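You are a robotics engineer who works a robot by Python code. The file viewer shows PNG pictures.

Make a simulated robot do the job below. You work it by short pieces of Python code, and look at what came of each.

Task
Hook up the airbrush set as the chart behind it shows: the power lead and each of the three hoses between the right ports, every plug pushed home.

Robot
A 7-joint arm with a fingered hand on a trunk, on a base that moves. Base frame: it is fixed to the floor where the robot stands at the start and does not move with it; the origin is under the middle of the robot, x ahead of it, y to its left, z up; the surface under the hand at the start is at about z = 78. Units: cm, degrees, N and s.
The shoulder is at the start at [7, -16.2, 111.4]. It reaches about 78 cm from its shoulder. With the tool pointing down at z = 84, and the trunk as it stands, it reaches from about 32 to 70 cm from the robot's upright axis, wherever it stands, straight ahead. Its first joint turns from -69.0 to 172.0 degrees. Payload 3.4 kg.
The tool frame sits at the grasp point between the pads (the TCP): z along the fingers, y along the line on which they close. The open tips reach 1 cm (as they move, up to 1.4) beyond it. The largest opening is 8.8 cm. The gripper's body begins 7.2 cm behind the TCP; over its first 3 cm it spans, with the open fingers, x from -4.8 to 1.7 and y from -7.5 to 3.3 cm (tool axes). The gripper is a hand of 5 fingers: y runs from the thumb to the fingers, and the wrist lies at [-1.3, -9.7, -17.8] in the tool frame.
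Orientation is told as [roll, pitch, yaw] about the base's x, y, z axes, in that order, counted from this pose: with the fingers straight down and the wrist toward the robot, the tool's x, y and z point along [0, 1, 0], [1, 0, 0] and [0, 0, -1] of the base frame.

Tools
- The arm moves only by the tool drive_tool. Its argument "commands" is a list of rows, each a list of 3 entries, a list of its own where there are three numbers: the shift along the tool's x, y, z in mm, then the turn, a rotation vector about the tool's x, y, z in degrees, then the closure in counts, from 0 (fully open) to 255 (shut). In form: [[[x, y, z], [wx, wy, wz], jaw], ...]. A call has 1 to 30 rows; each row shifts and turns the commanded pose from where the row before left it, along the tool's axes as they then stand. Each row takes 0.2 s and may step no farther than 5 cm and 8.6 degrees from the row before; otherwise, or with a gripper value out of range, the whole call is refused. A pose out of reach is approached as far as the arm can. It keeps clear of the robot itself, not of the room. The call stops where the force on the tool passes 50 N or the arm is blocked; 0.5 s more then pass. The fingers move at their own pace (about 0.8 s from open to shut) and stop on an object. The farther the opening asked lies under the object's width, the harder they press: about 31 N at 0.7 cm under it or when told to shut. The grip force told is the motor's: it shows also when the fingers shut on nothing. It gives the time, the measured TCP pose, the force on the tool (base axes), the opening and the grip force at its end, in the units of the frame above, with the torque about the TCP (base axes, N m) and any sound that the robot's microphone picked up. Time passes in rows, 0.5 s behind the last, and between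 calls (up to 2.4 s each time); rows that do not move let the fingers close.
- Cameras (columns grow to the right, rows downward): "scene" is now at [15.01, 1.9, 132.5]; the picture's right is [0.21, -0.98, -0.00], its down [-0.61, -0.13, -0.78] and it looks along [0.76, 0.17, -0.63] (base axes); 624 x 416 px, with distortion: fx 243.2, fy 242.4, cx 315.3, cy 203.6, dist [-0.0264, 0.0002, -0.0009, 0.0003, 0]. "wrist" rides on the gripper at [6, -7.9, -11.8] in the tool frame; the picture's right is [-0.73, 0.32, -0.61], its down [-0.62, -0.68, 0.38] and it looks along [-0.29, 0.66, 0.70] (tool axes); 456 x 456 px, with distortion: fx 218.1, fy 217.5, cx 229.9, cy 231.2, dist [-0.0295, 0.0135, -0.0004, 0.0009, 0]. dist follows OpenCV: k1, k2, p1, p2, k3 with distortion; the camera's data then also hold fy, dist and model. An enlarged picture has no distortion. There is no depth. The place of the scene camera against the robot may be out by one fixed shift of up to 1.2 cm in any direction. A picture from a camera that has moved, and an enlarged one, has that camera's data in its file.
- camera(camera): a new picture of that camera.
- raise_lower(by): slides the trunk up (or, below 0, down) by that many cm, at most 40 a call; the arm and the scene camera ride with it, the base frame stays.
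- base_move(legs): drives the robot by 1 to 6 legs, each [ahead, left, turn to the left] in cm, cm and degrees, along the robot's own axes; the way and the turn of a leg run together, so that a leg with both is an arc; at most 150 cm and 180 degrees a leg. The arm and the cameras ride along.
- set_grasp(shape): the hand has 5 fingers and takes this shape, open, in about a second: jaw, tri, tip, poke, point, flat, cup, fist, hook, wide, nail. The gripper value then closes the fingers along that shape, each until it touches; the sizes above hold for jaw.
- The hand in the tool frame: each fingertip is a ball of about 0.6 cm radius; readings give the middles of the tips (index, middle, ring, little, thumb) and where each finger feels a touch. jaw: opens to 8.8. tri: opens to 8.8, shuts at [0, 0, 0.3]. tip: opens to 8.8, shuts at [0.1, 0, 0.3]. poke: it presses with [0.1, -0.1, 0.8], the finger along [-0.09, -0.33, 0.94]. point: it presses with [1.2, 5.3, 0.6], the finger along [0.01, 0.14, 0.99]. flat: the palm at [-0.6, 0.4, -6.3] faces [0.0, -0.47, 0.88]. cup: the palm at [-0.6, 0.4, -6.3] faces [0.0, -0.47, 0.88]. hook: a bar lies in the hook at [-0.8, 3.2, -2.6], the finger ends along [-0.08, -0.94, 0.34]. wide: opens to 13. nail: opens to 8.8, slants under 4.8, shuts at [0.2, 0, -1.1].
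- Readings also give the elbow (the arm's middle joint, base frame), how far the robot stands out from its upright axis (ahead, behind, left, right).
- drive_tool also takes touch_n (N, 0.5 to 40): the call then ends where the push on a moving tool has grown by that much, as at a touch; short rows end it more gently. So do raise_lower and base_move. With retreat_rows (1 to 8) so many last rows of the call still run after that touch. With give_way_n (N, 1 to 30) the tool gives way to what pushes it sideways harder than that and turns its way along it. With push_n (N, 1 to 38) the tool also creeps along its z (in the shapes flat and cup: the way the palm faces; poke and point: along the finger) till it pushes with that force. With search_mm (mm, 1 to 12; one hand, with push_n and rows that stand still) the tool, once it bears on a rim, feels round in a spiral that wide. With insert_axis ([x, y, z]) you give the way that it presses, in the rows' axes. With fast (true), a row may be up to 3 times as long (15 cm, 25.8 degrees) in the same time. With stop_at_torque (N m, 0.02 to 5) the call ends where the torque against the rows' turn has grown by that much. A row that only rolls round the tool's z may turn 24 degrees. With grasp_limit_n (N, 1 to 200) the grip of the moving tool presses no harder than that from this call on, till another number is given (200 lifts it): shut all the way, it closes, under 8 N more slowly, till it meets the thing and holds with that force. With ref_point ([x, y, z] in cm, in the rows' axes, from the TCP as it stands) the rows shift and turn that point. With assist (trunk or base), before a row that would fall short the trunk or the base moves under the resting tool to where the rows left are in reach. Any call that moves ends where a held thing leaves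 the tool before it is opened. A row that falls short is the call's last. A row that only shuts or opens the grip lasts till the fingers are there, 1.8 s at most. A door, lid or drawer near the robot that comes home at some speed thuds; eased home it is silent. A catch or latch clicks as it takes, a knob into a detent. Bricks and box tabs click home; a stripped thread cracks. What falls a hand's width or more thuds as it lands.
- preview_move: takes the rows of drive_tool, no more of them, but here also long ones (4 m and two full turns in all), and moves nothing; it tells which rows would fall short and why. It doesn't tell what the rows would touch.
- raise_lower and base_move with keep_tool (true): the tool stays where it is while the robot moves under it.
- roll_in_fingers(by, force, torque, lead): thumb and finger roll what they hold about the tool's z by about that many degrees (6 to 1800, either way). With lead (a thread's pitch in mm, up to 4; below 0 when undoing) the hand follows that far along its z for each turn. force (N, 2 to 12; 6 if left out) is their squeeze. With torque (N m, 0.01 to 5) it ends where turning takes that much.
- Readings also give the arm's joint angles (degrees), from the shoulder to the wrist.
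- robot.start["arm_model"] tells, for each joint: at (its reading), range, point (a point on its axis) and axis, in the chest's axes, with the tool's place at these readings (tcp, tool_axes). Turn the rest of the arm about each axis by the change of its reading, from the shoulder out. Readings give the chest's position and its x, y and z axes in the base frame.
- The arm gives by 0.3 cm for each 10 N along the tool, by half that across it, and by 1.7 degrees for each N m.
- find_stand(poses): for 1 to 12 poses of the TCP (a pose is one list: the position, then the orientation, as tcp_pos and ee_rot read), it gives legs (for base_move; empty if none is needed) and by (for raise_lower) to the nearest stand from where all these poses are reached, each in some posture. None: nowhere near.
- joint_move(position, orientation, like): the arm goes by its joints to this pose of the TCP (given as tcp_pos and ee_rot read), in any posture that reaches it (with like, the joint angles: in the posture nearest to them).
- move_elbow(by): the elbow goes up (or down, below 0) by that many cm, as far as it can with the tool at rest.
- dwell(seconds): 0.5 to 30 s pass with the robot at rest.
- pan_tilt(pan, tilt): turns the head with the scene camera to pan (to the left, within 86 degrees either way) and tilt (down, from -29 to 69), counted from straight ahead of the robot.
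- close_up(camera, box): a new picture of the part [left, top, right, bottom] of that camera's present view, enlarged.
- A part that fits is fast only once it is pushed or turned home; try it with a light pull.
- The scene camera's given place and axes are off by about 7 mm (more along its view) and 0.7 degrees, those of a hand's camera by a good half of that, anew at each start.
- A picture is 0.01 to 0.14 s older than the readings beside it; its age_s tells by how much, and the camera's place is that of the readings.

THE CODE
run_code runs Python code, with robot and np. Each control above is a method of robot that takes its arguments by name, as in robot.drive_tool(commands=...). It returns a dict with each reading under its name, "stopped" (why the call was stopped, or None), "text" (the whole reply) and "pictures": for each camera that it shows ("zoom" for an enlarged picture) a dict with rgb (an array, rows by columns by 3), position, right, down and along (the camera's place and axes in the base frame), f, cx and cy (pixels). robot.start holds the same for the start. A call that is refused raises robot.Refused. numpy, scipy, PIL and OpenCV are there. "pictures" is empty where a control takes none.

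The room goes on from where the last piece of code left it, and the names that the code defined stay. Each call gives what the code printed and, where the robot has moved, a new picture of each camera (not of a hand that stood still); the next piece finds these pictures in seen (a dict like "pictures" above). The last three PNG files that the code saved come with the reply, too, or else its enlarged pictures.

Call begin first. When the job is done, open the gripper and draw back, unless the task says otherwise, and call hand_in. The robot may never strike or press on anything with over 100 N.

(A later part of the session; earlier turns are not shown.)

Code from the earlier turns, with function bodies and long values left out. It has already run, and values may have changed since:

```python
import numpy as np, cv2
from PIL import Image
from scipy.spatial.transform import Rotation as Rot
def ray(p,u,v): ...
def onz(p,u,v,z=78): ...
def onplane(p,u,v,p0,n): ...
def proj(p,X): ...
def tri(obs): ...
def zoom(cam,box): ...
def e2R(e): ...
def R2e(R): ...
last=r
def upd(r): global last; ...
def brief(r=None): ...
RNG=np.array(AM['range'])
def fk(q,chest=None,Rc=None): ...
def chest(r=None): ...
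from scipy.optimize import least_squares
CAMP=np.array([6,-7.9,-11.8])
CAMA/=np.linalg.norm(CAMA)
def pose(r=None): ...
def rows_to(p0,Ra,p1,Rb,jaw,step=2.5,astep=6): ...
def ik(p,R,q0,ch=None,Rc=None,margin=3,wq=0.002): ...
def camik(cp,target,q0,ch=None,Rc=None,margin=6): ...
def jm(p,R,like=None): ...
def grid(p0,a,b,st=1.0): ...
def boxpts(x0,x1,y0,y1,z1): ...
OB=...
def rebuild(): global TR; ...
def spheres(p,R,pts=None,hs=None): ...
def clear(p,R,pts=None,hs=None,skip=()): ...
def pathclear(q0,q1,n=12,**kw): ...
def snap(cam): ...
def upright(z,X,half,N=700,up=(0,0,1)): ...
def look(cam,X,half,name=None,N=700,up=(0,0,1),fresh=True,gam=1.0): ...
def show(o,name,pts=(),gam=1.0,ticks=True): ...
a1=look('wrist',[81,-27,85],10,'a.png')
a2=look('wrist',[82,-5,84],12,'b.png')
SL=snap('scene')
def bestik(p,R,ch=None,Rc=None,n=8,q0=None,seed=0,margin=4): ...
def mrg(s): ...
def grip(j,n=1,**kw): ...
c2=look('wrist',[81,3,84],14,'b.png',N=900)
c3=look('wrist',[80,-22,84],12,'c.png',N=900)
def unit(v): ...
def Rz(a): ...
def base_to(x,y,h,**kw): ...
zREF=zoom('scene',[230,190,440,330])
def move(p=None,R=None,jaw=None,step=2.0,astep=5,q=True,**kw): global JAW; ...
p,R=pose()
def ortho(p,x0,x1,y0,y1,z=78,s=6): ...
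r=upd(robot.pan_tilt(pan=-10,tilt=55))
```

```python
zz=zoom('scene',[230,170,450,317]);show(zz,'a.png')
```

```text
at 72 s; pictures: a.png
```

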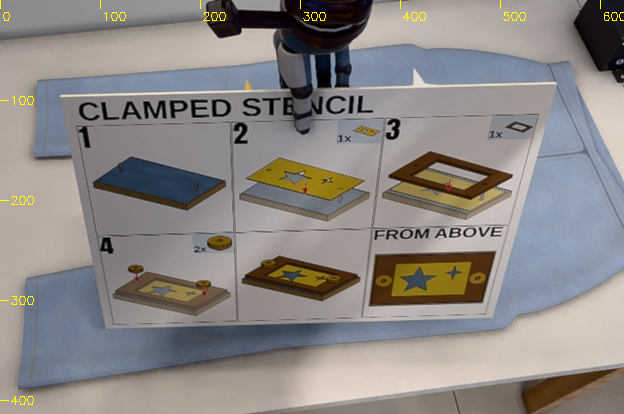

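```python
def signpose(z,px,W=42.2,H=30.3):
    # px: TL,TR,BR,BL ; local: x along to left, y normal(back), z up the card
    L=np.array([[W/2,0,H],[-W/2,0,H],[-W/2,0,0],[W/2,0,0]])
    def P(v):
        ya,le,ro=v[3:]
        R=Rz(ya)@Rot.from_euler('y',le,degrees=True).as_matrix()@Rot.from_euler('x',ro,degrees=True).as_matrix()
        return (R@np.array([L[:,1],L[:,0],L[:,2]])).T+v[:3]
    o=np.array(z['position'])
    s=least_squares(lambda v:np.concatenate([proj(z,X)-np.array(u) for X,u in zip(P(v),px)]),[55,o[1]-10,80,-10,25,0])
    return s.x,P(s.x),np.abs(s.fun).max()
print(signpose(zREF,[(98,100),(537,113),(498,359),(113,344)]))
print(signpose(zz,[(61,96),(557,83),(492,317),(106,328)]))
```

```text
(array([ 53.35,  -1.15,  78.35, -12.48,  29.42,  -0.54]), array([[ 72.41,  16.53, 104.57],
       [ 63.47, -24.71, 104.91],
       [ 48.88, -21.77,  78.52],
       [ 57.81,  19.47,  78.18]]), np.float64(2.2376232398345337))
(array([52.31, 74.36, 85.25, -8.46, 22.12, -0.44]), array([[ 66.67,  93.79, 113.16],
       [ 60.59,  52.03, 113.47],
       [ 49.27,  53.48,  85.4 ],
       [ 55.35,  95.24,  85.09]]), np.float64(0.405490145923352))
at 72 s; pictures: none, as the robot has not moved
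```

```python
SIGN_REF=signpose(zREF,[(98,100),(537,113),(498,359),(113,344)])
p,R=pose()
ax=Rz(-8.5)@np.array([0,1,0])
R2=Rz(5)@Rot.from_rotvec(ax*np.radians(7)).as_matrix()@R
move(p+[3.3,0,-4],R2,step=0.7,astep=1.2,touch_n=4)
p,R=pose()
move(p+[0,0,-5.5],R2,step=0.25,touch_n=2.5)
r=upd(robot.dwell(seconds=1));print(r['mean force'],r['wrist_torque'])
```

```text
t 74.8 tcp [65.53, 73.86, 106.08] rot [0.8, 36.4, 2.5] F [-0.4, 0.4, -2.9] T [0.0, -0.13, -0.02] w 0.02 ff 24.8 stop None
   q [80.3, 34.8, -105.7, 87.6, 82.3, -67.8, 53.6] elb [52.07, 54.2, 136.23] base [18.6, 85.67, 0.5] chest [18.83, 85.65, 141.53]
    touch : [[0.53, 0.18, 0.4], [-0.83, -0.13, 0.4], [-2.38, -0.26, 0.09], None, [-0.01, -0.33, 0.24]]
    joints allow a turn about the tool's z of : [60.0, -80.0]
   err [ 0.01  0.09 -0.16] 0.4 None
t 78.9 tcp [65.62, 73.76, 102.33] rot [0.5, 37.0, 2.8] F [-0.3, 0.4, -2.1] T [0.08, -0.08, 0.01] w 0.02 ff 25.1 stop stopped in row 18: the force on the tool changed by as much as was asked; the commanded pose now lies on the row's line, as far along as the tool got
   q [75.5, 32.2, -106.1, 81.5, 80.5, -64.7, 50.9] elb [52.34, 55.64, 134.1] base [18.6, 85.67, 0.6] chest [18.79, 85.64, 141.53]
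    touch : [[0.48, 0.13, 0.42], [-0.83, -0.04, 0.43], [-2.43, -0.41, 0.03], None, [0.04, -0.24, 0.12]]
    joints allow a turn about the tool's z of : [60.0, -70.0]
    stopped in row 18 : the force on the tool changed by as much as was asked; the commanded pose now lies on the row's line, as far along as the tool got
   err [ 0.09 -0.1   1.75] 0.5 stopped in row 18: the force on the tool changed by as much as was asked; the commanded pose now lies on the row's line, as far along as the tool got
[-0.2, -0.32, -2.01] [0.05, -0.07, 0.01]
at 80 s; pictures: scene, wrist
```

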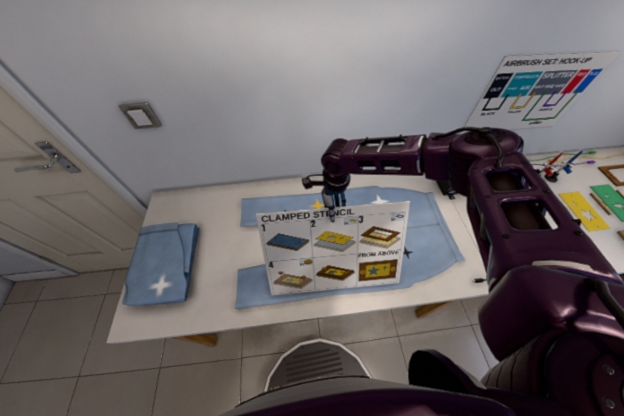

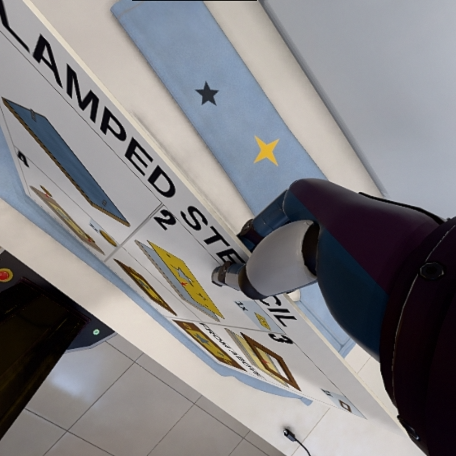

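```python
p,R=pose()
move(p+[0.1,0,-0.2],R,step=0.1,touch_n=4)
r=upd(robot.dwell(seconds=0.7));print(r['mean force'],r['wrist_torque'])
PARK_POSE=pose();PARK_BASE=last['robot x, y, heading'];PARK_Q=last['joint angles']
r=grip(225);r=grip(150);r=grip(70);JAW=70;brief()
p,R=pose()
u2=Rz(-3.5)@np.array([0.49,0,0.87])
move(p+u2*7,R,step=1,touch_n=3)
zz=zoom('scene',[230,170,450,317]);show(zz,'a.png')
```

```text
t 80.7 tcp [65.76, 73.78, 102.05] rot [0.4, 37.0, 2.7] F [-0.4, -0.8, -1.2] T [0.06, -0.02, -0.02] w 0.02 ff 25.3 stop None
   q [75.3, 32.0, -106.0, 81.0, 80.5, -64.6, 50.6] elb [52.34, 55.76, 133.78] base [18.6, 85.67, 0.5] chest [18.79, 85.62, 141.54]
    touch : [[0.49, 0.06, 0.37], [-0.8, -0.16, 0.41], [-2.2, -0.28, -0.04], None, [-0.05, -0.29, 0.18]]
    joints allow a turn about the tool's z of : [60.0, -70.0]
   err [ 0.03  0.02 -0.09] 0.0 None
[0.29, -0.78, -0.72] [0.0, -0.05, -0.03]
t 84.3 tcp [65.76, 73.85, 102.0] rot [0.4, 36.5, 2.7] F [0.3, -0.4, -0.7] T [0.01, -0.01, 0.02] w 6.31 ff 0.1 stop None
   q [75.2, 32.1, -106.1, 81.2, 80.0, -64.2, 51.0] elb [52.14, 55.6, 133.89] base [18.6, 85.67, 0.5] chest [18.77, 85.65, 141.54]
    mean force : [-0.33, -0.18, 0.05]
    joints allow a turn about the tool's z of : [60.0, -70.0]
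t 87.6 tcp [69.13, 73.59, 108.15] rot [0.4, 36.6, 2.7] F [0.7, 0.8, -0.4] T [0.01, -0.03, -0.04] w 6.31 ff 0.1 stop None
   q [82.2, 31.0, -104.2, 77.4, 87.0, -70.3, 45.5] elb [53.3, 56.16, 136.97] base [18.6, 85.67, 0.5] chest [18.78, 85.66, 141.51]
    joints allow a turn about the tool's z of : [60.0, -60.0]
   err [-0.05 -0.05  0.06] 0.1 None
at 88 s; pictures: scene, wrist, a.png
```

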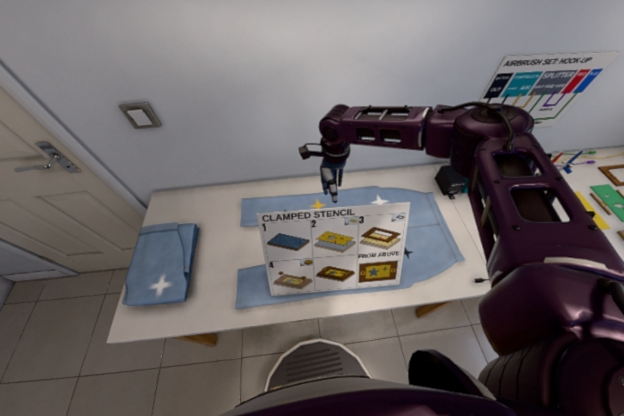

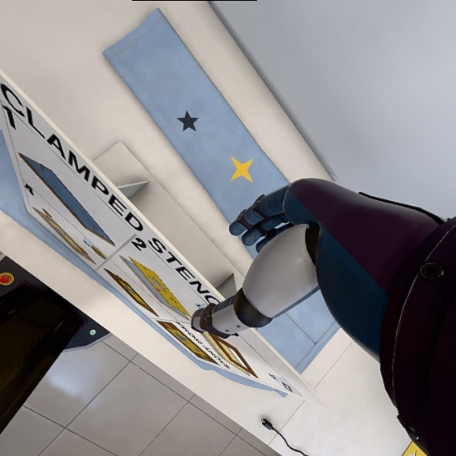

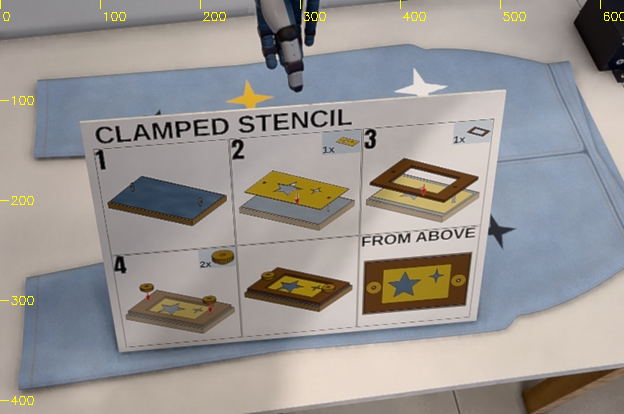

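```python
SIGN_PARK=signpose(zz,[(80,121),(506,90),(476,319),(120,351)]);print(SIGN_PARK)
c=SIGN_PARK[1];OB['sign']=grid(c[2],c[3]-c[2],c[1]-c[2]);OB['comp']=boxpts(80.5,93.5,-0.3,12.5,89);OB['gauge']=boxpts(82,84.5,4.3,8.3,92.6)[-0:];OB['gauge']=OB['gauge'][OB['gauge'][:,2]>88];OB['bat']=boxpts(81.3,92,14,21,87);rebuild()
move(pose()[0]+[-2,0,5],pose()[1],step=1.5,q=False)
def Rplug(az,tilt=10,roll=0,el=0):
    d=Rz(az)@np.array([np.cos(np.radians(el)),0,np.sin(np.radians(el))]);z0=Rz(az)@np.array([np.sin(np.radians(el)),0,-np.cos(np.radians(el))]);t=np.radians(tilt)
    z=np.cos(t)*z0+np.sin(t)*d;x=np.cos(t)*d-np.sin(t)*z0
    return Rot.from_rotvec(d*np.radians(roll)).as_matrix()@np.array([x,np.cross(z,x),z]).T
def ikm(p,R,q0,ch,Rc):
    # IK that also centres the joints
    mid=RNG.mean(1);hw=(RNG[:,1]-RNG[:,0])/2
    def f(q):
        pp,RR,_=fk(q,ch,Rc)
        m=np.minimum(q-RNG[:,0],RNG[:,1]-q)
        return np.r_[pp-p,np.degrees(Rot.from_matrix(R.T@RR).as_rotvec())*0.3,0.003*np.maximum(0,35-m)]
    s=least_squares(f,np.clip(q0,RNG[:,0]+1,RNG[:,1]-1),bounds=(RNG[:,0],RNG[:,1]),max_nfev=40)
    return s.x,np.linalg.norm(s.fun[:6])
SEEDS=[[80,40,-100,80,80,-60,130],[80,40,-100,80,-80,60,-30],[50,20,-60,60,20,-60,150],[100,10,-130,70,-60,60,-10]]
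def bestm(p,R,b,seeds=SEEDS):
    ch=np.array([b[0],b[1]-0.2,b[3]],float);Rc=Rz(b[2]);out=[]
    for q0 in seeds:
        s,e=ikm(np.array(p,float),R,np.array(q0,float),ch,Rc)
        if e<0.1: out.append((round(mrg(s)),s.round(0)))
    out.sort(key=lambda t:-t[0]);return out
import time;t0=time.time()
for roll in (0,25,45):
  for h,by in [(0,16),(0,30),(0,0),(20,10),(20,25),(20,-5),(40,10),(40,-5)]:
    for cz in (115,128):
        o=bestm([78,0,83.3],Rplug(-3,10,roll),(20,by,h,cz),SEEDS[:2])
        if o and o[0][0]>4: print(roll,h,by,cz,o[0])
print(time.time()-t0)
```

```text
(array([52.68, 73.8 , 78.65, -5.32, 29.6 , -0.59]), array([[ 69.46,  93.74, 104.81],
       [ 65.76,  51.71, 105.19],
       [ 50.83,  52.78,  78.84],
       [ 54.53,  94.82,  78.46]]), np.float64(0.5045915225159519))
0 0 16 128 (5, array([  69.,    5., -119.,   40.,   66.,  -76.,  148.]))
0 0 30 128 (14, array([  70.,   23., -119.,   46.,   62.,  -67.,  141.]))
0 20 10 128 (5, array([  74.,   26., -127.,   62., -107.,   76.,  -14.]))
0 20 25 128 (11, array([  71.,   47., -122.,   68., -119.,   70.,  -21.]))
0 40 10 128 (6, array([  72.,   55., -124.,   78., -112.,   75.,   -5.]))
25 0 16 115 (16, array([  94.,   28., -123.,   77.,   86.,  -65.,  150.]))
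25 0 16 128 (24, array([  73.,   21., -116.,   56.,   77.,  -57.,  145.]))
25 0 30 115 (18, array([  92.,   43., -120.,   71.,   85.,  -63.,  130.]))
25 0 30 128 (30, array([  71.,   33., -114.,   48.,   84.,  -51.,  124.]))
25 0 0 115 (13, array([  93.,    3., -124.,   63.,   95.,  -68.,  159.]))
25 0 0 128 (18, array([  69.,   -4., -116.,   36.,  -99.,   63.,  -31.]))
25 20 10 115 (13, array([  96.,   51., -124.,   92., -101.,   68.,  -16.]))
25 20 10 128 (24, array([  74.,   43., -117.,   75., -108.,   57.,  -17.]))
25 20 25 115 (14, array([  92.,   71., -118.,   89.,   75.,  -67.,  142.]))
25 20 25 128 (31, array([  69.,   60., -113.,   71., -106.,   50.,  -37.]))
25 20 -5 115 (13, array([  96.,   25., -126.,   79.,  -89.,   68.,   -8.]))
25 20 -5 128 (20, array([  74.,   19., -120.,   59.,  -99.,   61.,  -12.]))
25 40 10 115 (7, array([  90.,   84., -114.,  103.,   71.,  -74.,  163.]))
25 40 10 128 (28, array([  67.,   71., -114.,   86., -113.,   53.,  -11.]))
25 40 -5 115 (9, array([  97.,   57., -125.,   96.,  -99.,   72.,   -1.]))
25 40 -5 128 (22, array([  74.,   49., -118.,   78., -106.,   59.,   -1.]))
45 0 16 115 (28, array([  89.,   38., -116.,   76.,   97.,  -53.,  136.]))
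45 0 16 128 (35, array([  68.,   29., -107.,   55.,   93.,  -46.,  126.]))
45 0 30 115 (26, array([  88.,   48., -116.,   62.,  108.,  -55.,  109.]))
45 0 30 128 (30, array([  65.,   34., -105.,   32.,  114.,  -50.,   90.]))
45 0 0 115 (28, array([  89.,   17., -117.,   73.,  -85.,   53.,  -25.]))
45 0 0 128 (32, array([  69.,    9., -112.,   49.,  -91.,   47.,  -36.]))
45 20 10 115 (27, array([  89.,   62., -115.,   93.,  -94.,   54.,  -28.]))
45 20 10 128 (38, array([  63.,   53., -102.,   75., -100.,   43.,  -33.]))
45 20 25 115 (27, array([  88.,   77., -114.,   83.,   97.,  -54.,  123.]))
45 20 25 128 (42, array([  58.,   64., -100.,   63.,  103.,  -39.,  112.]))
45 20 -5 115 (27, array([  90.,   39., -117.,   88.,  -95.,   54.,   -9.]))
45 20 -5 128 (35, array([  69.,   32., -108.,   69., -103.,   46.,  -16.]))
45 40 10 115 (30, array([ 51.,  93., -79., 102., -96.,  51., -29.]))
45 40 10 128 (39, array([  58.,   78., -108.,   84.,  -96.,   29.,  -29.]))
45 40 -5 115 (25, array([  89.,   71., -115.,  101., -103.,   56.,   -5.]))
45 40 -5 128 (39, array([  65.,   60., -108.,   84., -109.,   40.,   -5.]))
7.508368968963623
at 89 s; pictures: scene, wrist
```

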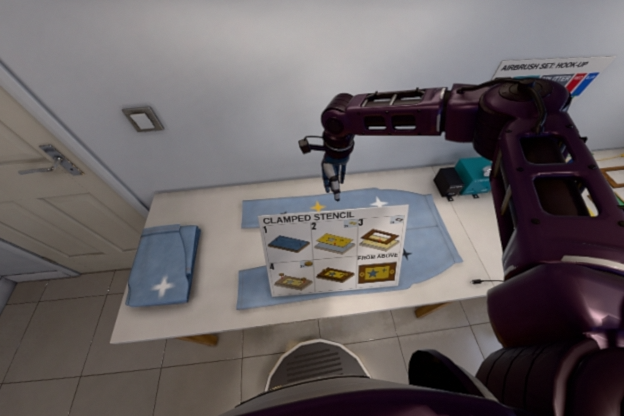

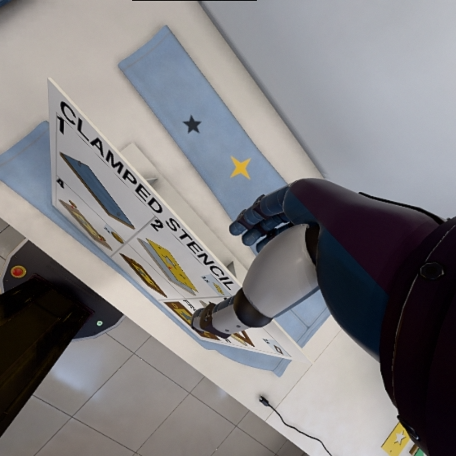

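```python
base_to(18,28,0)
r=upd(robot.pan_tilt(pan=-20,tilt=52))
q=np.array(last['joint angles'])
P=np.array([58,10,112.]);R=e2R([0,-10,-20])
print(bestm(P,R,(18,28,0,141)))
move(P,R,step=2.5,astep=6)
r=upd(robot.raise_lower(by=-14));brief()
```

```text
t 92.4 tcp [66.54, 15.92, 113.16] rot [0.4, 36.5, 2.8] F [-0.8, -0.2, -0.2] T [0.03, -0.02, 0.0] w 6.31 ff 0.0 stop None
   q [90.2, 33.9, -109.8, 87.2, 90.8, -69.9, 51.0] elb [52.18, -3.11, 141.79] base [17.77, 27.95, 0.4] chest [18.0, 27.69, 142.87]
[]
t 96.0 tcp [58.42, 10.15, 112.03] rot [0.0, -6.4, -18.4] F [-0.1, -0.5, 0.7] T [0.0, 0.0, 0.01] w 6.36 ff 0.0 stop None
   q [100.1, 40.2, -145.9, 136.3, 19.7, -81.3, 138.1] elb [49.59, -6.51, 146.08] base [17.76, 27.98, 0.4] chest [17.89, 27.75, 144.06]
    out of reach, approached as far as the arm can : row 9 (row 9: joint 3, 6 at its end (1 is at the shoulder); short by 0.6 cm and 4.0 degrees)
    joints allow a turn about the tool's z of : [0.0, -70.0]
   err [0.42 0.15 0.03] 3.9 None
t 98.2 tcp [58.58, 10.27, 98.19] rot [-0.1, -6.4, -18.4] F [-0.5, -0.5, -0.1] T [0.01, -0.02, -0.01] w 6.36 ff 0.0 stop None
   q [100.7, 39.5, -146.6, 136.2, 19.9, -80.9, 138.9] elb [49.86, -6.47, 132.64] base [17.76, 27.98, 0.4] chest [17.97, 27.93, 130.17]
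at 98 s; pictures: scene, wrist
```

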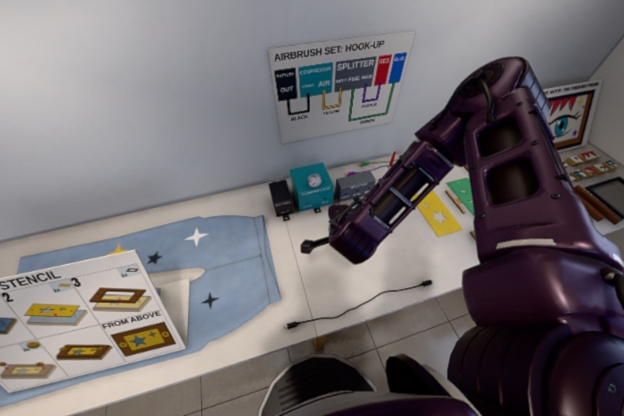

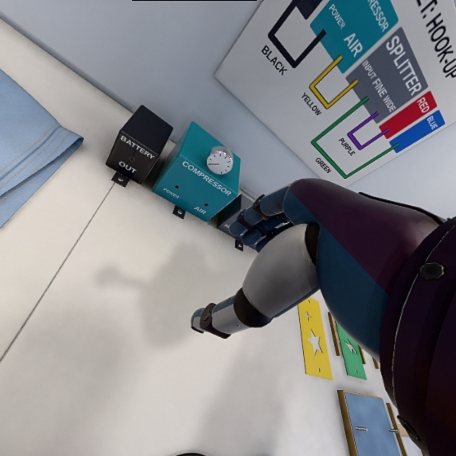

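```python
r=upd(robot.set_grasp(shape='tri'));r=grip(200);JAW=200
CR=np.array([-0.73,0.32,-0.61]);CD=np.array([-0.62,-0.68,0.38])
def pixdir(u,v): return unit(CAMA+CR*(u-229.9)/218.1+CD*(v-231.2)/217.5)
def viewik(cp,target,q0,uv=(140,190),margin=8):
    ch,Rc=chest();dd=pixdir(*uv)
    lo=RNG[:,0]+margin;hi=RNG[:,1]-margin
    q0=np.clip(q0,lo+1e-3,hi-1e-3)
    def f(q):
        pp,RR,_=fk(q,ch,Rc)
        c=pp+RR@CAMP; d=unit(np.array(target)-c)
        m=np.minimum(q-RNG[:,0],RNG[:,1]-q)
        return np.r_[c-cp,(RR@dd-d)*30,0.004*(q-q0),0.01*np.maximum(0,25-m)]
    s=least_squares(f,q0,bounds=(lo,hi),max_nfev=80)
    pp,RR,pts=fk(s.x,ch,Rc)
    return s.x,pp,RR,np.linalg.norm(s.fun[:6])
q=np.array(last['joint angles']);VIEWS=[]
for cp,tg,q0 in [((56,24,102),(81,8,83),[80,40,-110,100,40,-50,110]),((62,12,100),(81,5,83),[80,30,-110,100,70,-50,150]),((56,-2,100),(81,3,83),[70,20,-110,110,30,-30,90]),
                 ((58,-12,104),(81,3,83),[70,20,-110,110,-30,-10,100]),((56,-6,100),(80,-12,83),[70,10,-110,100,20,-40,120])]:
    s,pp,RR,e=viewik(np.array(cp,float),tg,np.array(q0,float));print(s.round(0),pp,R2e(RR),round(e,2),min(pathclear(q,s).items(),key=lambda t:t[1]));q=s;VIEWS.append((s,pp,RR,tg))
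```

```text
[  89.   -0. -139.   90.   43.  -73.  -21.] [72.61 23.02 96.11] [-66.18  75.98  79.77] 4.59 ('bat', 8.6)
[  73.   48. -125.  104.   10.  -70.  147.] [66.99  3.12 88.42] [ 14.39  -8.7  -44.26] 0.01 ('comp', 5.8)
[  65.   72. -106.  100.  -24.  -26.   79.] [70.06 -6.25 95.32] [-30.54 -15.84  32.65] 0.01 ('comp', 6.3)
[ 62.  71. -94.  72. -18.  21.  81.] [ 71.32 -12.45  96.25] [-11.67 -16.05  36.38] 0.01 ('comp', 9.2)
[  68.   76. -116.   97.  -15.  -41.  117.] [ 64.66 -16.06  92.15] [ -6.64 -19.04 -15.78] 0.0 ('red', 6.6)
at 101 s; pictures: scene, wrist
```

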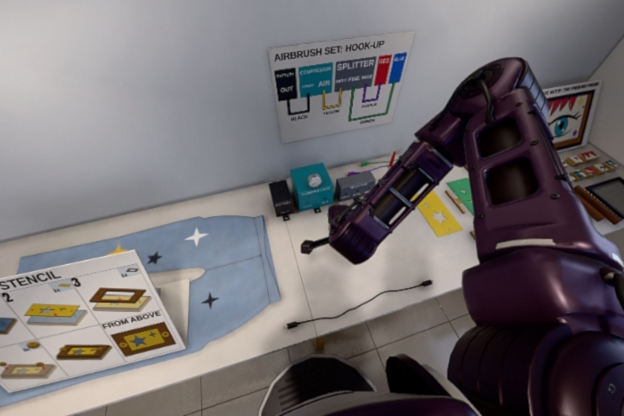

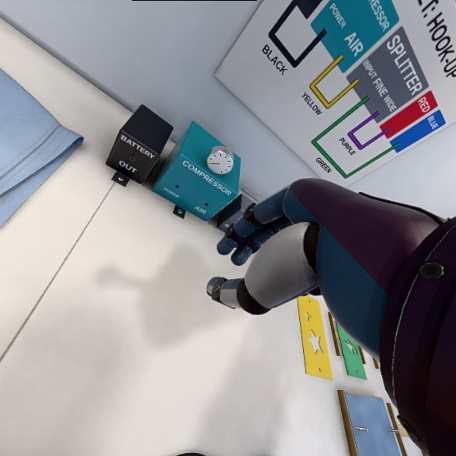

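```python
PORT={'OUT':np.array([81.3,17.5,83.3]),'POWER':np.array([80.7,9.2,83.3]),'AIR':np.array([80.5,3.2,83.3]),'INPUT':np.array([79.85,-4.7,83.3]),'FINE':np.array([79.6,-9,83.3]),'WIDE':np.array([79.3,-13.5,83.3]),'RED':np.array([79.0,-22,85.2]),'BLUE':np.array([78.4,-31,85.3])}
CROPS=[]
def capture(cam,tag,names=None,half=1.6):
    p=snap(cam);H,W=p['rgb'].shape[:2];out=[]
    for n in names or PORT:
        X=PORT[n];d=X-p['position']
        if d@np.array(p['along'])<5: continue
        u,v=proj(p,X)
        if not(25<u<W-25 and 25<v<H-25): continue
        if cam=='wrist' and u>205 and v>180 and not (v>340 and u<370): continue
        o=look(cam,X,half,N=200,fresh=False);o.update(cam=cam,name=n,tag=tag,Rcam=np.array([p['right'],p['down'],p['along']]).T,base=last['robot x, y, heading'])
        CROPS.append(o);out.append(o)
    return out
def montage(L,name,cols=7,gam=0.7):
    T=[]
    for o in L:
        im=(255*(o['rgb']/255.)**(0.45 if o.get('name')=='OUT' else gam)).astype(np.uint8).copy()
        i=[k for k,c in enumerate(CROPS) if c is o][0]
        cv2.putText(im,'%d %s %s'%(i,o['name'],o['tag']),(2,12),0,0.42,(255,255,0),1)
        if o.get('uv') is not None: cv2.drawMarker(im,tuple(int(round(x)) for x in o['uv']),(255,0,255),cv2.MARKER_CROSS,10,1)
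        T.append(im)
    while len(T)%cols: T.append(np.zeros_like(T[0]))
    Image.fromarray(np.vstack([np.hstack(T[i:i+cols]) for i in range(0,len(T),cols)])).save(name)
capture('wrist','w0');capture('scene','s0',['OUT','POWER','AIR','INPUT','FINE'])
for i,(s,pp,RR,tg) in enumerate(VIEWS[1:]):
    c=pathclear(last['joint angles'],s);print(min(c.items(),key=lambda t:t[1]))
    assert min(c.values())>4
    jm(pp,RR,s);upd(robot.dwell(seconds=0.5));capture('wrist','w%d'%(i+1))
montage(CROPS,'a.png')
```

```text
('spl', 8.3)
t 102.8 tcp [66.78, 3.17, 88.46] rot [14.4, -8.6, -44.3] F [-0.2, -0.3, 0.1] T [0.03, 0.01, -0.01] w 2.01 ff 0.2 stop None
   q [68.1, 49.8, -118.2, 104.3, 8.6, -70.8, 143.0] elb [45.01, -9.78, 120.84] base [17.76, 27.98, 0.4] chest [17.97, 27.93, 130.17]
('comp', 6.4)
t 105.1 tcp [69.91, -6.39, 95.22] rot [-30.2, -15.9, 32.8] F [-0.2, 0.0, -0.1] T [-0.01, 0.02, 0.0] w 2.01 ff 0.0 stop None
   q [63.9, 71.9, -104.0, 100.2, -22.1, -26.2, 77.3] elb [35.75, -16.35, 124.21] base [17.76, 27.98, 0.4] chest [17.97, 27.78, 130.15]
('comp', 9.2)
t 107.0 tcp [71.21, -12.4, 96.23] rot [-11.7, -16.3, 36.3] F [-1.4, 0.0, 0.2] T [0.01, -0.01, 0.01] w 2.01 ff 0.1 stop None
   q [60.1, 71.9, -90.9, 73.1, -20.9, 19.8, 83.8] elb [35.77, -16.57, 124.05] base [17.76, 27.98, 0.4] chest [17.96, 27.74, 130.15]
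('red', 6.6)
t 110.0 tcp [64.58, -16.11, 92.21] rot [-6.5, -19.0, -15.8] F [0.2, 0.3, 0.6] T [0.0, -0.01, 0.0] w 2.01 ff 0.1 stop None
   q [62.9, 76.9, -109.7, 98.1, -13.2, -40.8, 113.0] elb [33.52, -17.41, 124.79] base [17.76, 27.98, 0.4] chest [17.83, 27.75, 130.04]
at 111 s; pictures: scene, wrist, a.png
```

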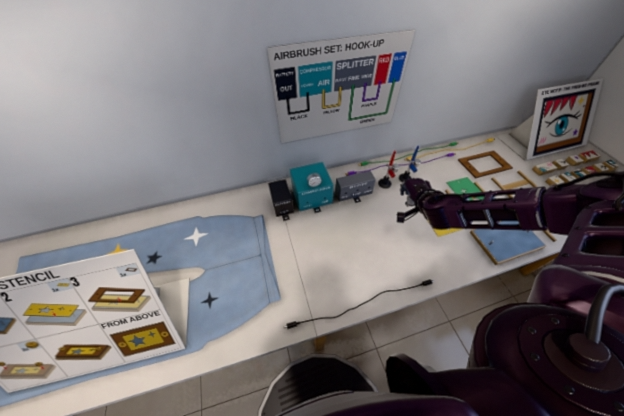

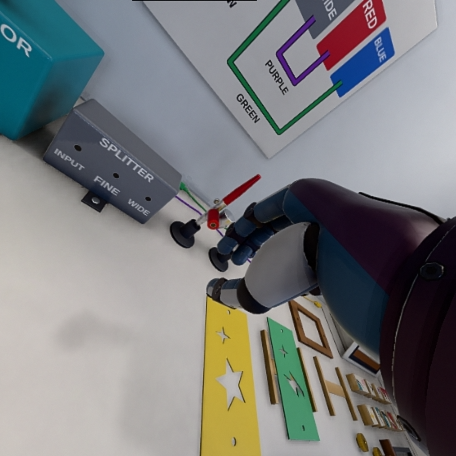

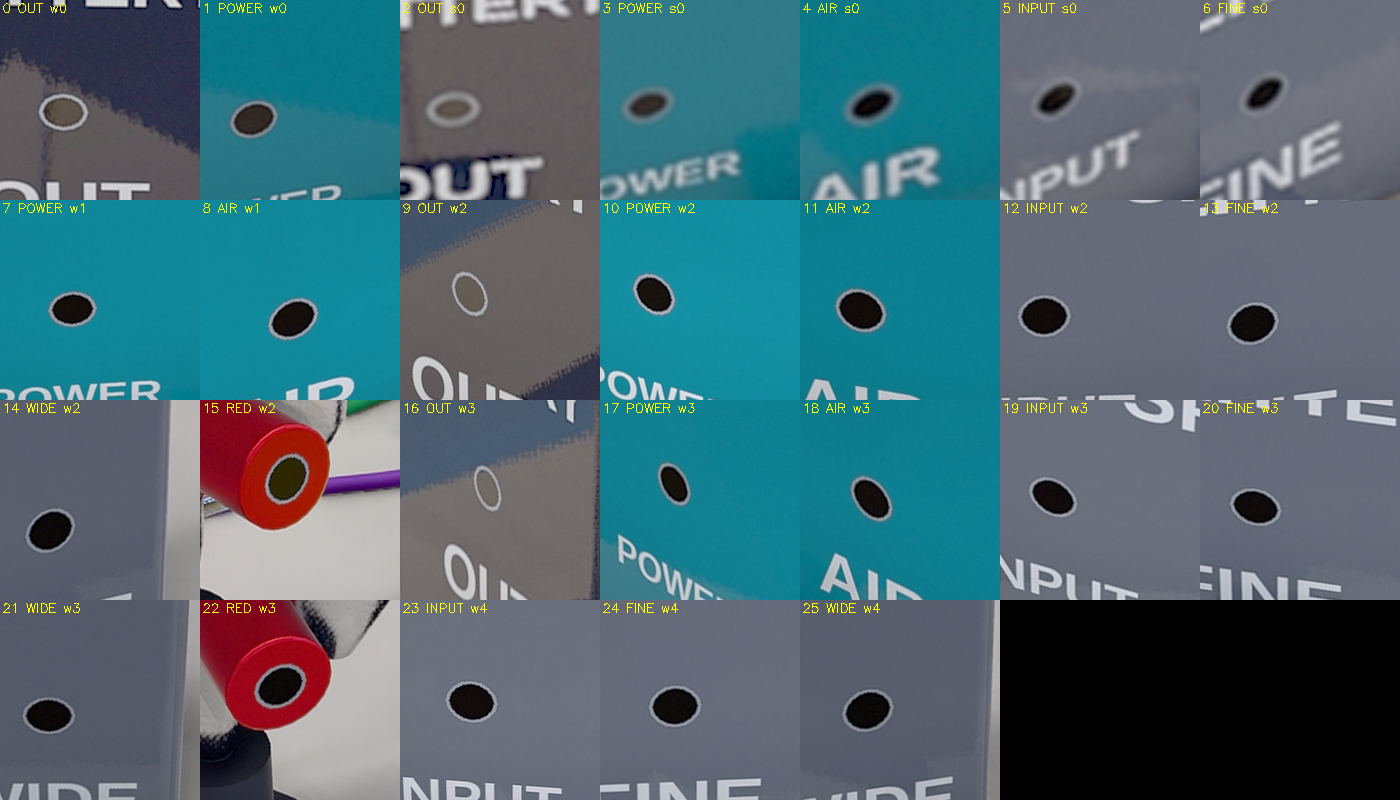

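```python
UV=[(63,112),(53.5,119),(53,109),(48,104),(71,104),(56,98),(64,93),
(72,109),(93,118),(70,93),(54,94),(61,110),(44,115.5),(52,123),
(50,130),(87,78),(87,88),(74,84),(72,98),(53,97),(55,107),
(48.5,115.5),(80.5,85),(71,102),(75,106),(68,109.5)]
for o,uv in zip(CROPS,UV): o['uv']=uv
OLD=[(c2,'OUT',(237,236)),(c2,'POWER',(340,353)),(c2,'AIR',(430,459)),(c2,'INPUT',(555,604)),(c2,'FINE',(635,699)),(c2,'WIDE',(726,804)),(c3,'RED',(416,420)),(c3,'BLUE',(692,609)),
(a2,'POWER',(176,209)),(a2,'AIR',(217,285)),(a2,'INPUT',(277,394)),(a2,'FINE',(319,470)),(a2,'WIDE',(365,557)),(a1,'RED',(178,291)),(a1,'BLUE',(369,490))]
CAL=dict(wp=np.zeros(3),ww=np.zeros(3),sp=np.zeros(3),sw=np.zeros(3))
def cray(o,u,v,cal=None):
    cal=cal or CAL
    p,d=ray(o,u,v)
    if o.get('cam','wrist')=='wrist':
        R=o['tp'][1];return p+R@cal['wp'],d+np.cross(R@np.radians(cal['ww']),d)
    R=o['Rcam'];return p+Rz(o['base'][2])@cal['sp'],d+np.cross(R@np.radians(cal['sw']),d)
def bundle(obs,verbose=True):
    names=list(PORT)
    def unpack(v): return dict(wp=v[0:3],ww=v[3:6],sp=v[6:9],sw=v[9:12]),{n:v[12+3*i:15+3*i] for i,n in enumerate(names)}
    def f(v):
        cal,P=unpack(v);res=[]
        for o,n,uv,w in obs:
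            p,d=cray(o,*uv,cal);e=P[n]-p;e=e-d*(e@d)/(d@d);res.append(e*w/0.04)
        res+=[v[0:3]/0.4,v[3:6]/0.4,v[6:9]/0.9,v[9:12]/0.7]+[(P[n]-PORT[n])/3 for n in names]
        return np.concatenate(res)
    s=least_squares(f,np.r_[np.zeros(12),np.concatenate([PORT[n] for n in names])])
    cal,P=unpack(s.x);sd=np.sqrt(np.diag(np.linalg.inv(s.jac.T@s.jac)))
    if verbose:
        print(cal,sd[:12])
        for i,n in enumerate(names): print(n,P[n],sd[12+3*i:15+3*i])
        for i,(o,n,uv,w) in enumerate(obs): print(n,o.get('tag'),s.fun[3*i:3*i+3]*0.04/w,end=' | ')
    return cal,P
obs=[(o,o['name'],o['uv'],1) for o in CROPS]+[(o,n,uv,0.3) for o,n,uv in OLD]
cal,P_=bundle(obs)
```

```text
{'wp': array([-0.31, -0.43, -0.06]), 'ww': array([ 0.22,  0.29, -0.59]), 'sp': array([-0.24, -0.2 ,  0.06]), 'sw': array([-0.31, -0.15,  0.85])} [0.06 0.05 0.06 0.08 0.09 0.08 0.58 0.61 0.49 0.46 0.43 0.16]
OUT [81.29 18.33 82.6 ] [0.05 0.04 0.07]
POWER [80.75 10.02 82.61] [0.04 0.03 0.06]
AIR [80.3   3.61 82.68] [0.05 0.03 0.06]
INPUT [79.79 -4.1  82.69] [0.06 0.03 0.06]
FINE [79.49 -8.56 82.71] [0.07 0.03 0.06]
WIDE [ 79.23 -13.01  82.69] [0.08 0.04 0.07]
RED [ 78.69 -21.96  85.61] [0.08 0.06 0.07]
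BLUE [ 78.09 -31.02  85.8 ] [0.47 0.35 0.81]
OUT w0 [ 0.05 -0.04  0.05] | POWER w0 [ 0.03 -0.09  0.06] | OUT s0 [0.01 0.02 0.  ] | POWER s0 [ 0.  0. -0.] | AIR s0 [-0.01 -0.05  0.01] | INPUT s0 [ 0.    0.01 -0.  ] | FINE s0 [ 0.    0.02 -0.01] | POWER w1 [ 0.    0.09 -0.01] | AIR w1 [ 0.01  0.04 -0.01] | OUT w2 [-0.04  0.03 -0.03] | POWER w2 [-0.02  0.02 -0.02] | AIR w2 [0.   0.01 0.01] | INPUT w2 [ 0.    0.03 -0.  ] | FINE w2 [0.01 0.02 0.  ] | WIDE w2 [ 0.01  0.03 -0.  ] | RED w2 [ 0.01  0.02 -0.02] | OUT w3 [-0.01 -0.   -0.02] | POWER w3 [-0.01 -0.01 -0.02] | AIR w3 [ 0.   -0.01 -0.  ] | INPUT w3 [ 0.01 -0.    0.01] | FINE w3 [ 0.02 -0.01  0.02] | WIDE w3 [ 0.02 -0.01  0.02] | RED w3 [ 0.   -0.03  0.02] | INPUT w4 [-0.   -0.04 -0.01] | FINE w4 [-0.01 -0.04 -0.01] | WIDE w4 [-0.03 -0.03 -0.02] | OUT None [ 0.03 -0.05 -0.05] | POWER None [-0.03 -0.07 -0.11] | AIR None [-0.05 -0.01 -0.05] | INPUT None [-0.1   0.02 -0.05] | FINE None [-0.08  0.02 -0.03] | WIDE None [-0.1   0.06 -0.02] | RED None [-0.09  0.04 -0.04] | BLUE None [-0.02 -0.02 -0.02] | POWER None [ 0.05 -0.01  0.  ] | AIR None [0.02 0.04 0.07] | INPUT None [-0.02  0.04  0.04] | FINE None [-0.06  0.07  0.05] | WIDE None [-0.    0.04  0.04] | RED None [-0.04  0.03  0.01] | BLUE None [0.02 0.02 0.02] |
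at 111 s; pictures: none, as the robot has not moved
```

```python
CAL=cal;PORT.update({k:v.copy() for k,v in P_.items()});PORT['BLUE'][2]=85.62
AZ=-3.7;DIN=Rz(AZ)@np.array([1.,0,0])
def fix(p,cam,tp=None,Rcam=None,base=None):
    o=dict(p)
    if cam=='wrist':
        R=(tp or pose())[1];dp=R@CAL['wp'];dR=Rot.from_rotvec(R@np.radians(CAL['ww'])).as_matrix()
    else:
        dp=Rz((base or last['robot x, y, heading'])[2])@CAL['sp'];dR=Rot.from_rotvec(Rcam@np.radians(CAL['sw'])).as_matrix()
    o['position']=np.array(p['position'])+dp
    for k in('right','down','along'): o[k]=dR@np.array(p[k])
    return o
def Rc_(p): return np.array([p['right'],p['down'],p['along']]).T
def lk(cam,X,half,name=None,N=600,up=(0,0,1),pts=(),gam=0.8):
    p=snap(cam);pf=fix(p,cam,Rcam=Rc_(p));X=np.array(X,float)
    u,v=proj(pf,X);d=X-pf['position'];H,W=p['rgb'].shape[:2]
    zc=d@np.array(pf['along']);h=p['f']*half/zc*1.25*(np.linalg.norm(d)/zc)**0.5
    hx=min(max(h*W/H,W/12),W/2);hy=min(max(h,H/12),H/2)
    u=np.clip(u,hx,W-hx);v=np.clip(v,hy,H-hy)
    z=fix(zoom(cam,[u-hx,v-hy,u+hx,v+hy]),cam,Rcam=Rc_(p))
    o=upright(z,X,half,N,up);o['tp']=pose();o['fixed']=True
    if name: show(o,name,pts,gam)
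    return o
o=lk('scene',[46.4,26,78.6],4,'a.png',up=(1,0,0))
P=np.array([46.5,26,88]);R=Rplug(95,0,0)
print(bestm(P,R,(17.8,28,0,130),[[70,20,-110,120,20,-40,100],[50,20,-60,110,20,-60,60]]))
print(bestm(P-[0,0,9],R,(17.8,28,0,130),[[70,20,-110,120,20,-40,100],[50,20,-60,110,20,-60,60]]))
def pv(p,R):
    p0,Ra=pose();rows=rows_to(p0,Ra,np.array(p,float),R,JAW,5,8)
    print(robot.preview_move(commands=rows[:30])['text'])
pv(P,R)
```

```text
[(6, array([-22.,   7., -35., 130., -24., -75.,  28.]))]
[(14, array([ -6.,  23., -57., 110., -24., -67.,  62.])), (4, array([ 17.,  30., -87., 110., -18., -77.,  86.]))]
every row is in reach
fingertips at the last pose, as now bent (base frame): [[48.0, 26.9, 87.5], [48.2, 25.5, 87.5], [46.2, 23.9, 92.4], [46.1, 22.9, 93.0], [44.9, 25.9, 87.6]]
at 111 s; pictures: scene, wrist, a.png
```

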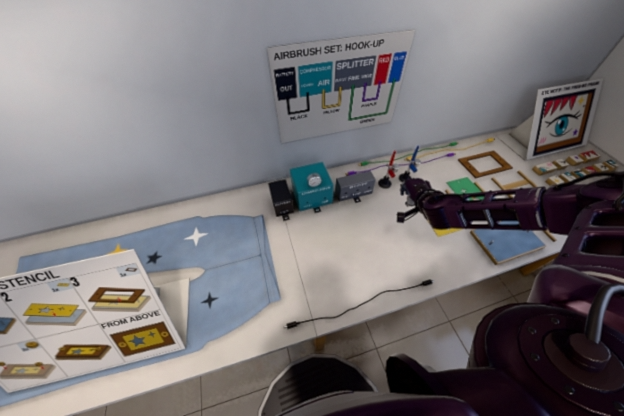

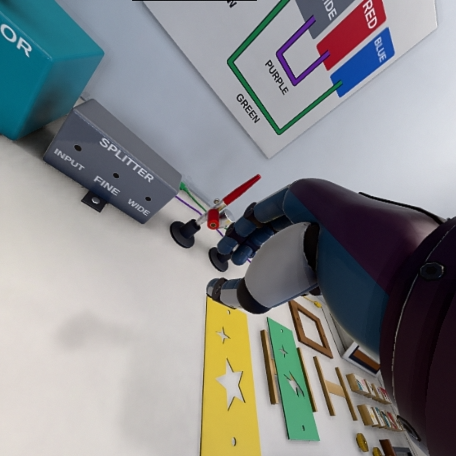

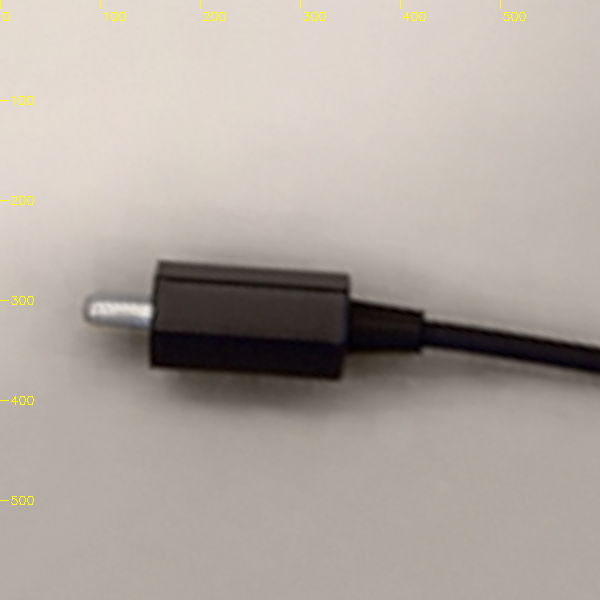

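```python
bs=o
print(onz(bs,85,310,78.65),onz(bs,152,312,78.65),onz(bs,347,325,78.65))
P=np.array([46.3,26.5,85.5]);R=Rplug(87,0,0)
pv(P,R)
move([55,10,92],Rplug(80,5,0),jaw=170,step=3,astep=6)
move(P,R,step=2.5)
upd(robot.dwell(seconds=0.5))
bw=lk('wrist',[46.3,26.6,78.65],4,'a.png',up=(1,0,0))
```

```text
[46.26 28.86 78.65] [46.23 27.96 78.65] [46.04 25.37 78.65]
every row is in reach
fingertips at the last pose, as now bent (base frame): [[47.9, 27.1, 85.0], [48.0, 25.7, 85.0], [45.7, 24.5, 89.9], [45.5, 23.5, 90.5], [44.7, 26.6, 85.1]]
t 113.0 tcp [54.95, 10.17, 92.09] rot [4.6, -0.1, -10.1] F [0.7, -0.7, -0.2] T [0.0, -0.03, -0.01] w 2.94 ff 0.1 stop None
   q [62.0, 61.0, -111.4, 132.2, 6.4, -71.4, 108.9] elb [39.94, -13.79, 120.74] base [17.76, 27.98, 0.4] chest [17.9, 27.82, 130.21]
    joints allow a turn about the tool's z of : [10.0, -70.0]
   err [-0.05  0.17  0.09] 0.4 None
t 116.9 tcp [46.36, 26.41, 85.22] rot [0.2, -0.2, -3.0] F [0.2, 0.8, -0.4] T [-0.02, 0.0, 0.01] w 2.95 ff 0.0 stop None
   q [-19.4, 9.3, -40.3, 122.9, -31.1, -74.6, 44.0] elb [16.75, 8.61, 100.33] base [17.76, 27.98, 0.4] chest [17.74, 28.0, 130.18]
    joints allow a turn about the tool's z of : [10.0, -300.0]
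   err [ 0.06 -0.09 -0.28] 0.3 None
at 117 s; pictures: scene, wrist, a.png
```

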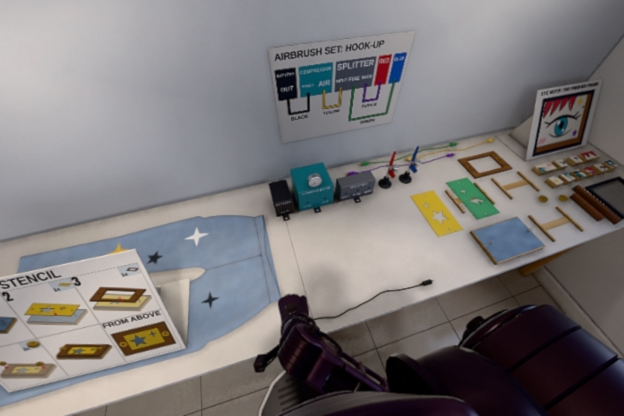

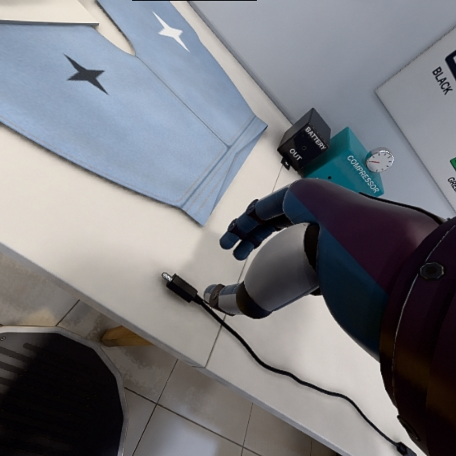

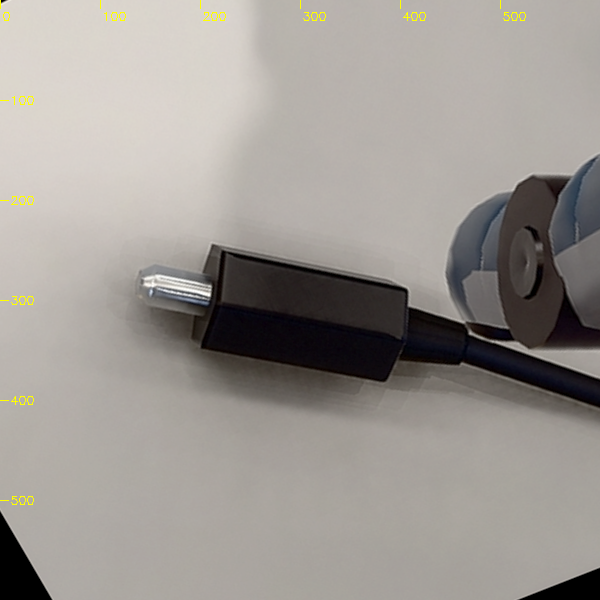

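```python
print(onz(bw,138,283,78.63),onz(bw,467,349,78.63),onz(bs,423,331,78.63))
print(tri([(bw,138,283),(bs,84,308)]),tri([(bw,467,349),(bs,423,331)]))
move([51,23,81],Rplug(87,0,0),step=2,q=False)
move([51,23,78.3],Rplug(87,0,0),step=0.12,touch_n=3)
r=upd(robot.dwell(seconds=0.6));print(r['tcp_pos'],r['mean force'],r['fingertips'],r.get('touch'))
p,R=pose();print([p+R@np.array(t) for t in r['fingertips']])
o=lk('wrist',p,4,'a.png',up=-R[:,2])
move(p+[0,0,3],step=1,q=False)
```

```text
[46.26 28.79 78.63] [45.88 24.18 78.63] [45.96 24.36 78.63]
(array([46.23, 28.84, 78.78]), [0.04, 0.04]) (array([45.83, 24.33, 78.91]), [0.07, 0.07])
t 123.2 tcp [51.31, 22.89, 79.06] rot [0.0, 0.3, -3.0] F [0.3, -0.2, -0.2] T [0.0, -0.02, 0.06] w 2.95 ff 0.1 stop stopped in row 20: the force on the tool changed by as much as was asked; the commanded pose now lies on the row's line, as far along as the tool got
   q [-12.7, 12.0, -34.2, 107.1, -22.7, -62.5, 45.7] elb [20.9, 6.79, 99.83] base [17.76, 27.98, 0.4] chest [17.76, 27.98, 130.17]
    touch : [[1.07, 2.07, 1.05], None, None, None, None]
    joints allow a turn about the tool's z of : [40.0, -290.0]
    stopped in row 20 : the force on the tool changed by as much as was asked; the commanded pose now lies on the row's line, as far along as the tool got
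   err [ 0.31 -0.11  0.76] 0.3 stopped in row 20: the force on the tool changed by as much as was asked; the commanded pose now lies on the row's line, as far along as the tool got
[51.29, 22.78, 78.99] [-0.24, 0.12, 0.44] [[0.75, 2.08, 0.28], [-0.68, 2.11, 0.32], [-2.1, -0.58, -4.58], [-3.13, -0.6, -5.14], [-0.04, -2.18, 0.2]] None
[array([53.4 , 23.42, 78.7 ]), array([53.36, 21.99, 78.66]), array([50.62, 20.71, 83.57]), array([50.55, 19.68, 84.13]), array([49.11, 22.85, 78.8 ])]
at 126 s; pictures: scene, wrist, a.png
```

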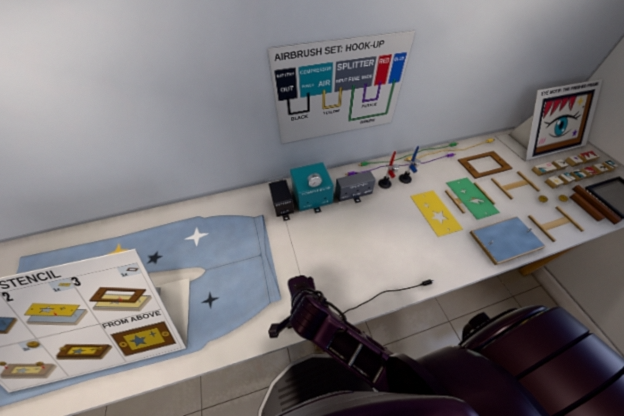

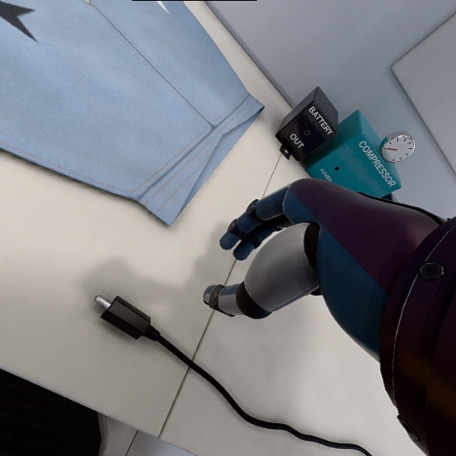

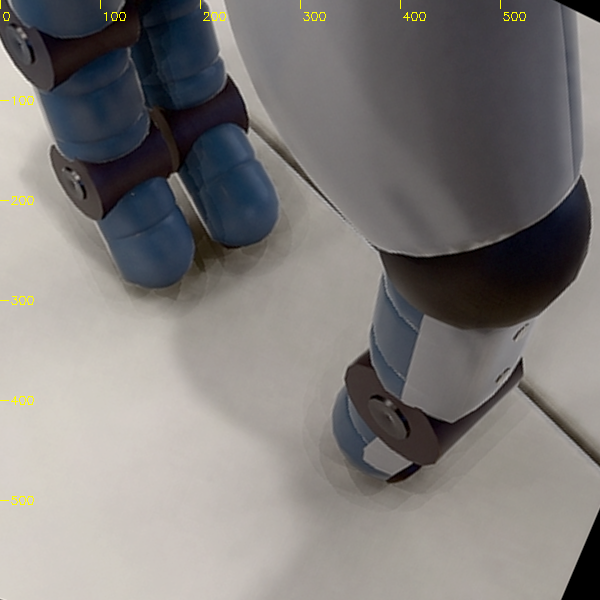

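```python
def settle(p,R,tol=0.06,atol=0.4,n=3,**kw):
    for i in range(n):
        p1,R1=pose()
        if np.linalg.norm(p1-p)<tol and np.degrees(np.linalg.norm(Rot.from_matrix(R.T@R1).as_rotvec()))<atol: break
        r=move(p,R,q=False,step=1,**kw)
        if r['stopped']: break
        upd(robot.dwell(seconds=0.5))
    p1,R1=pose();print('settled err',p1-p,np.degrees(Rot.from_matrix(R1@R.T).as_rotvec()))
def prepick(apex,az,back=2.6,tilt=6,roll=0,h=2.2,jaw=170):
    d=Rz(az)@np.array([1.,0,0]);G=np.array(apex,float)-d*back;G[2]=79.05;R=Rplug(az,tilt,roll)
    move(G+[0,0,h],R,jaw=jaw,step=1.5,q=False,touch_n=5);upd(robot.dwell(seconds=0.5));settle(G+[0,0,h],R,touch_n=5)
    return G,R
def down(G,R):
    move(G+[0,0,0.5],R,step=0.4,q=False,touch_n=4);upd(robot.dwell(seconds=0.5));settle(G+[0,0,0.5],R,n=1,touch_n=4)
    r=move(G+[0,0,-0.4],R,step=0.08,q=False,touch_n=2.5)
    r=upd(robot.dwell(seconds=0.5));print('down',r['tcp_pos'],r['mean force'],r.get('touch'))
G,R=prepick([46.25,28.8,78.7],85.2)
down(G,R)
o=lk('wrist',G,4,'a.png',up=-R[:,2])
```

```text
settled err [ 0.01 -0.1  -0.12] [-0.12 -0.29 -0.  ]
settled err [-0.07  0.04 -0.26] [ 0.1  -0.01  0.  ]
   err [-0.13 -0.07  0.38] 0.1 stopped in row 9: the force on the tool changed by as much as was asked; the commanded pose now lies on the row's line, as far along as the tool got
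down [45.91, 26.14, 79.03] [0.15, -0.44, 2.4] [None, [-1.12, 2.0, 1.05], None, None, None]
at 138 s; pictures: scene, wrist, a.png
```

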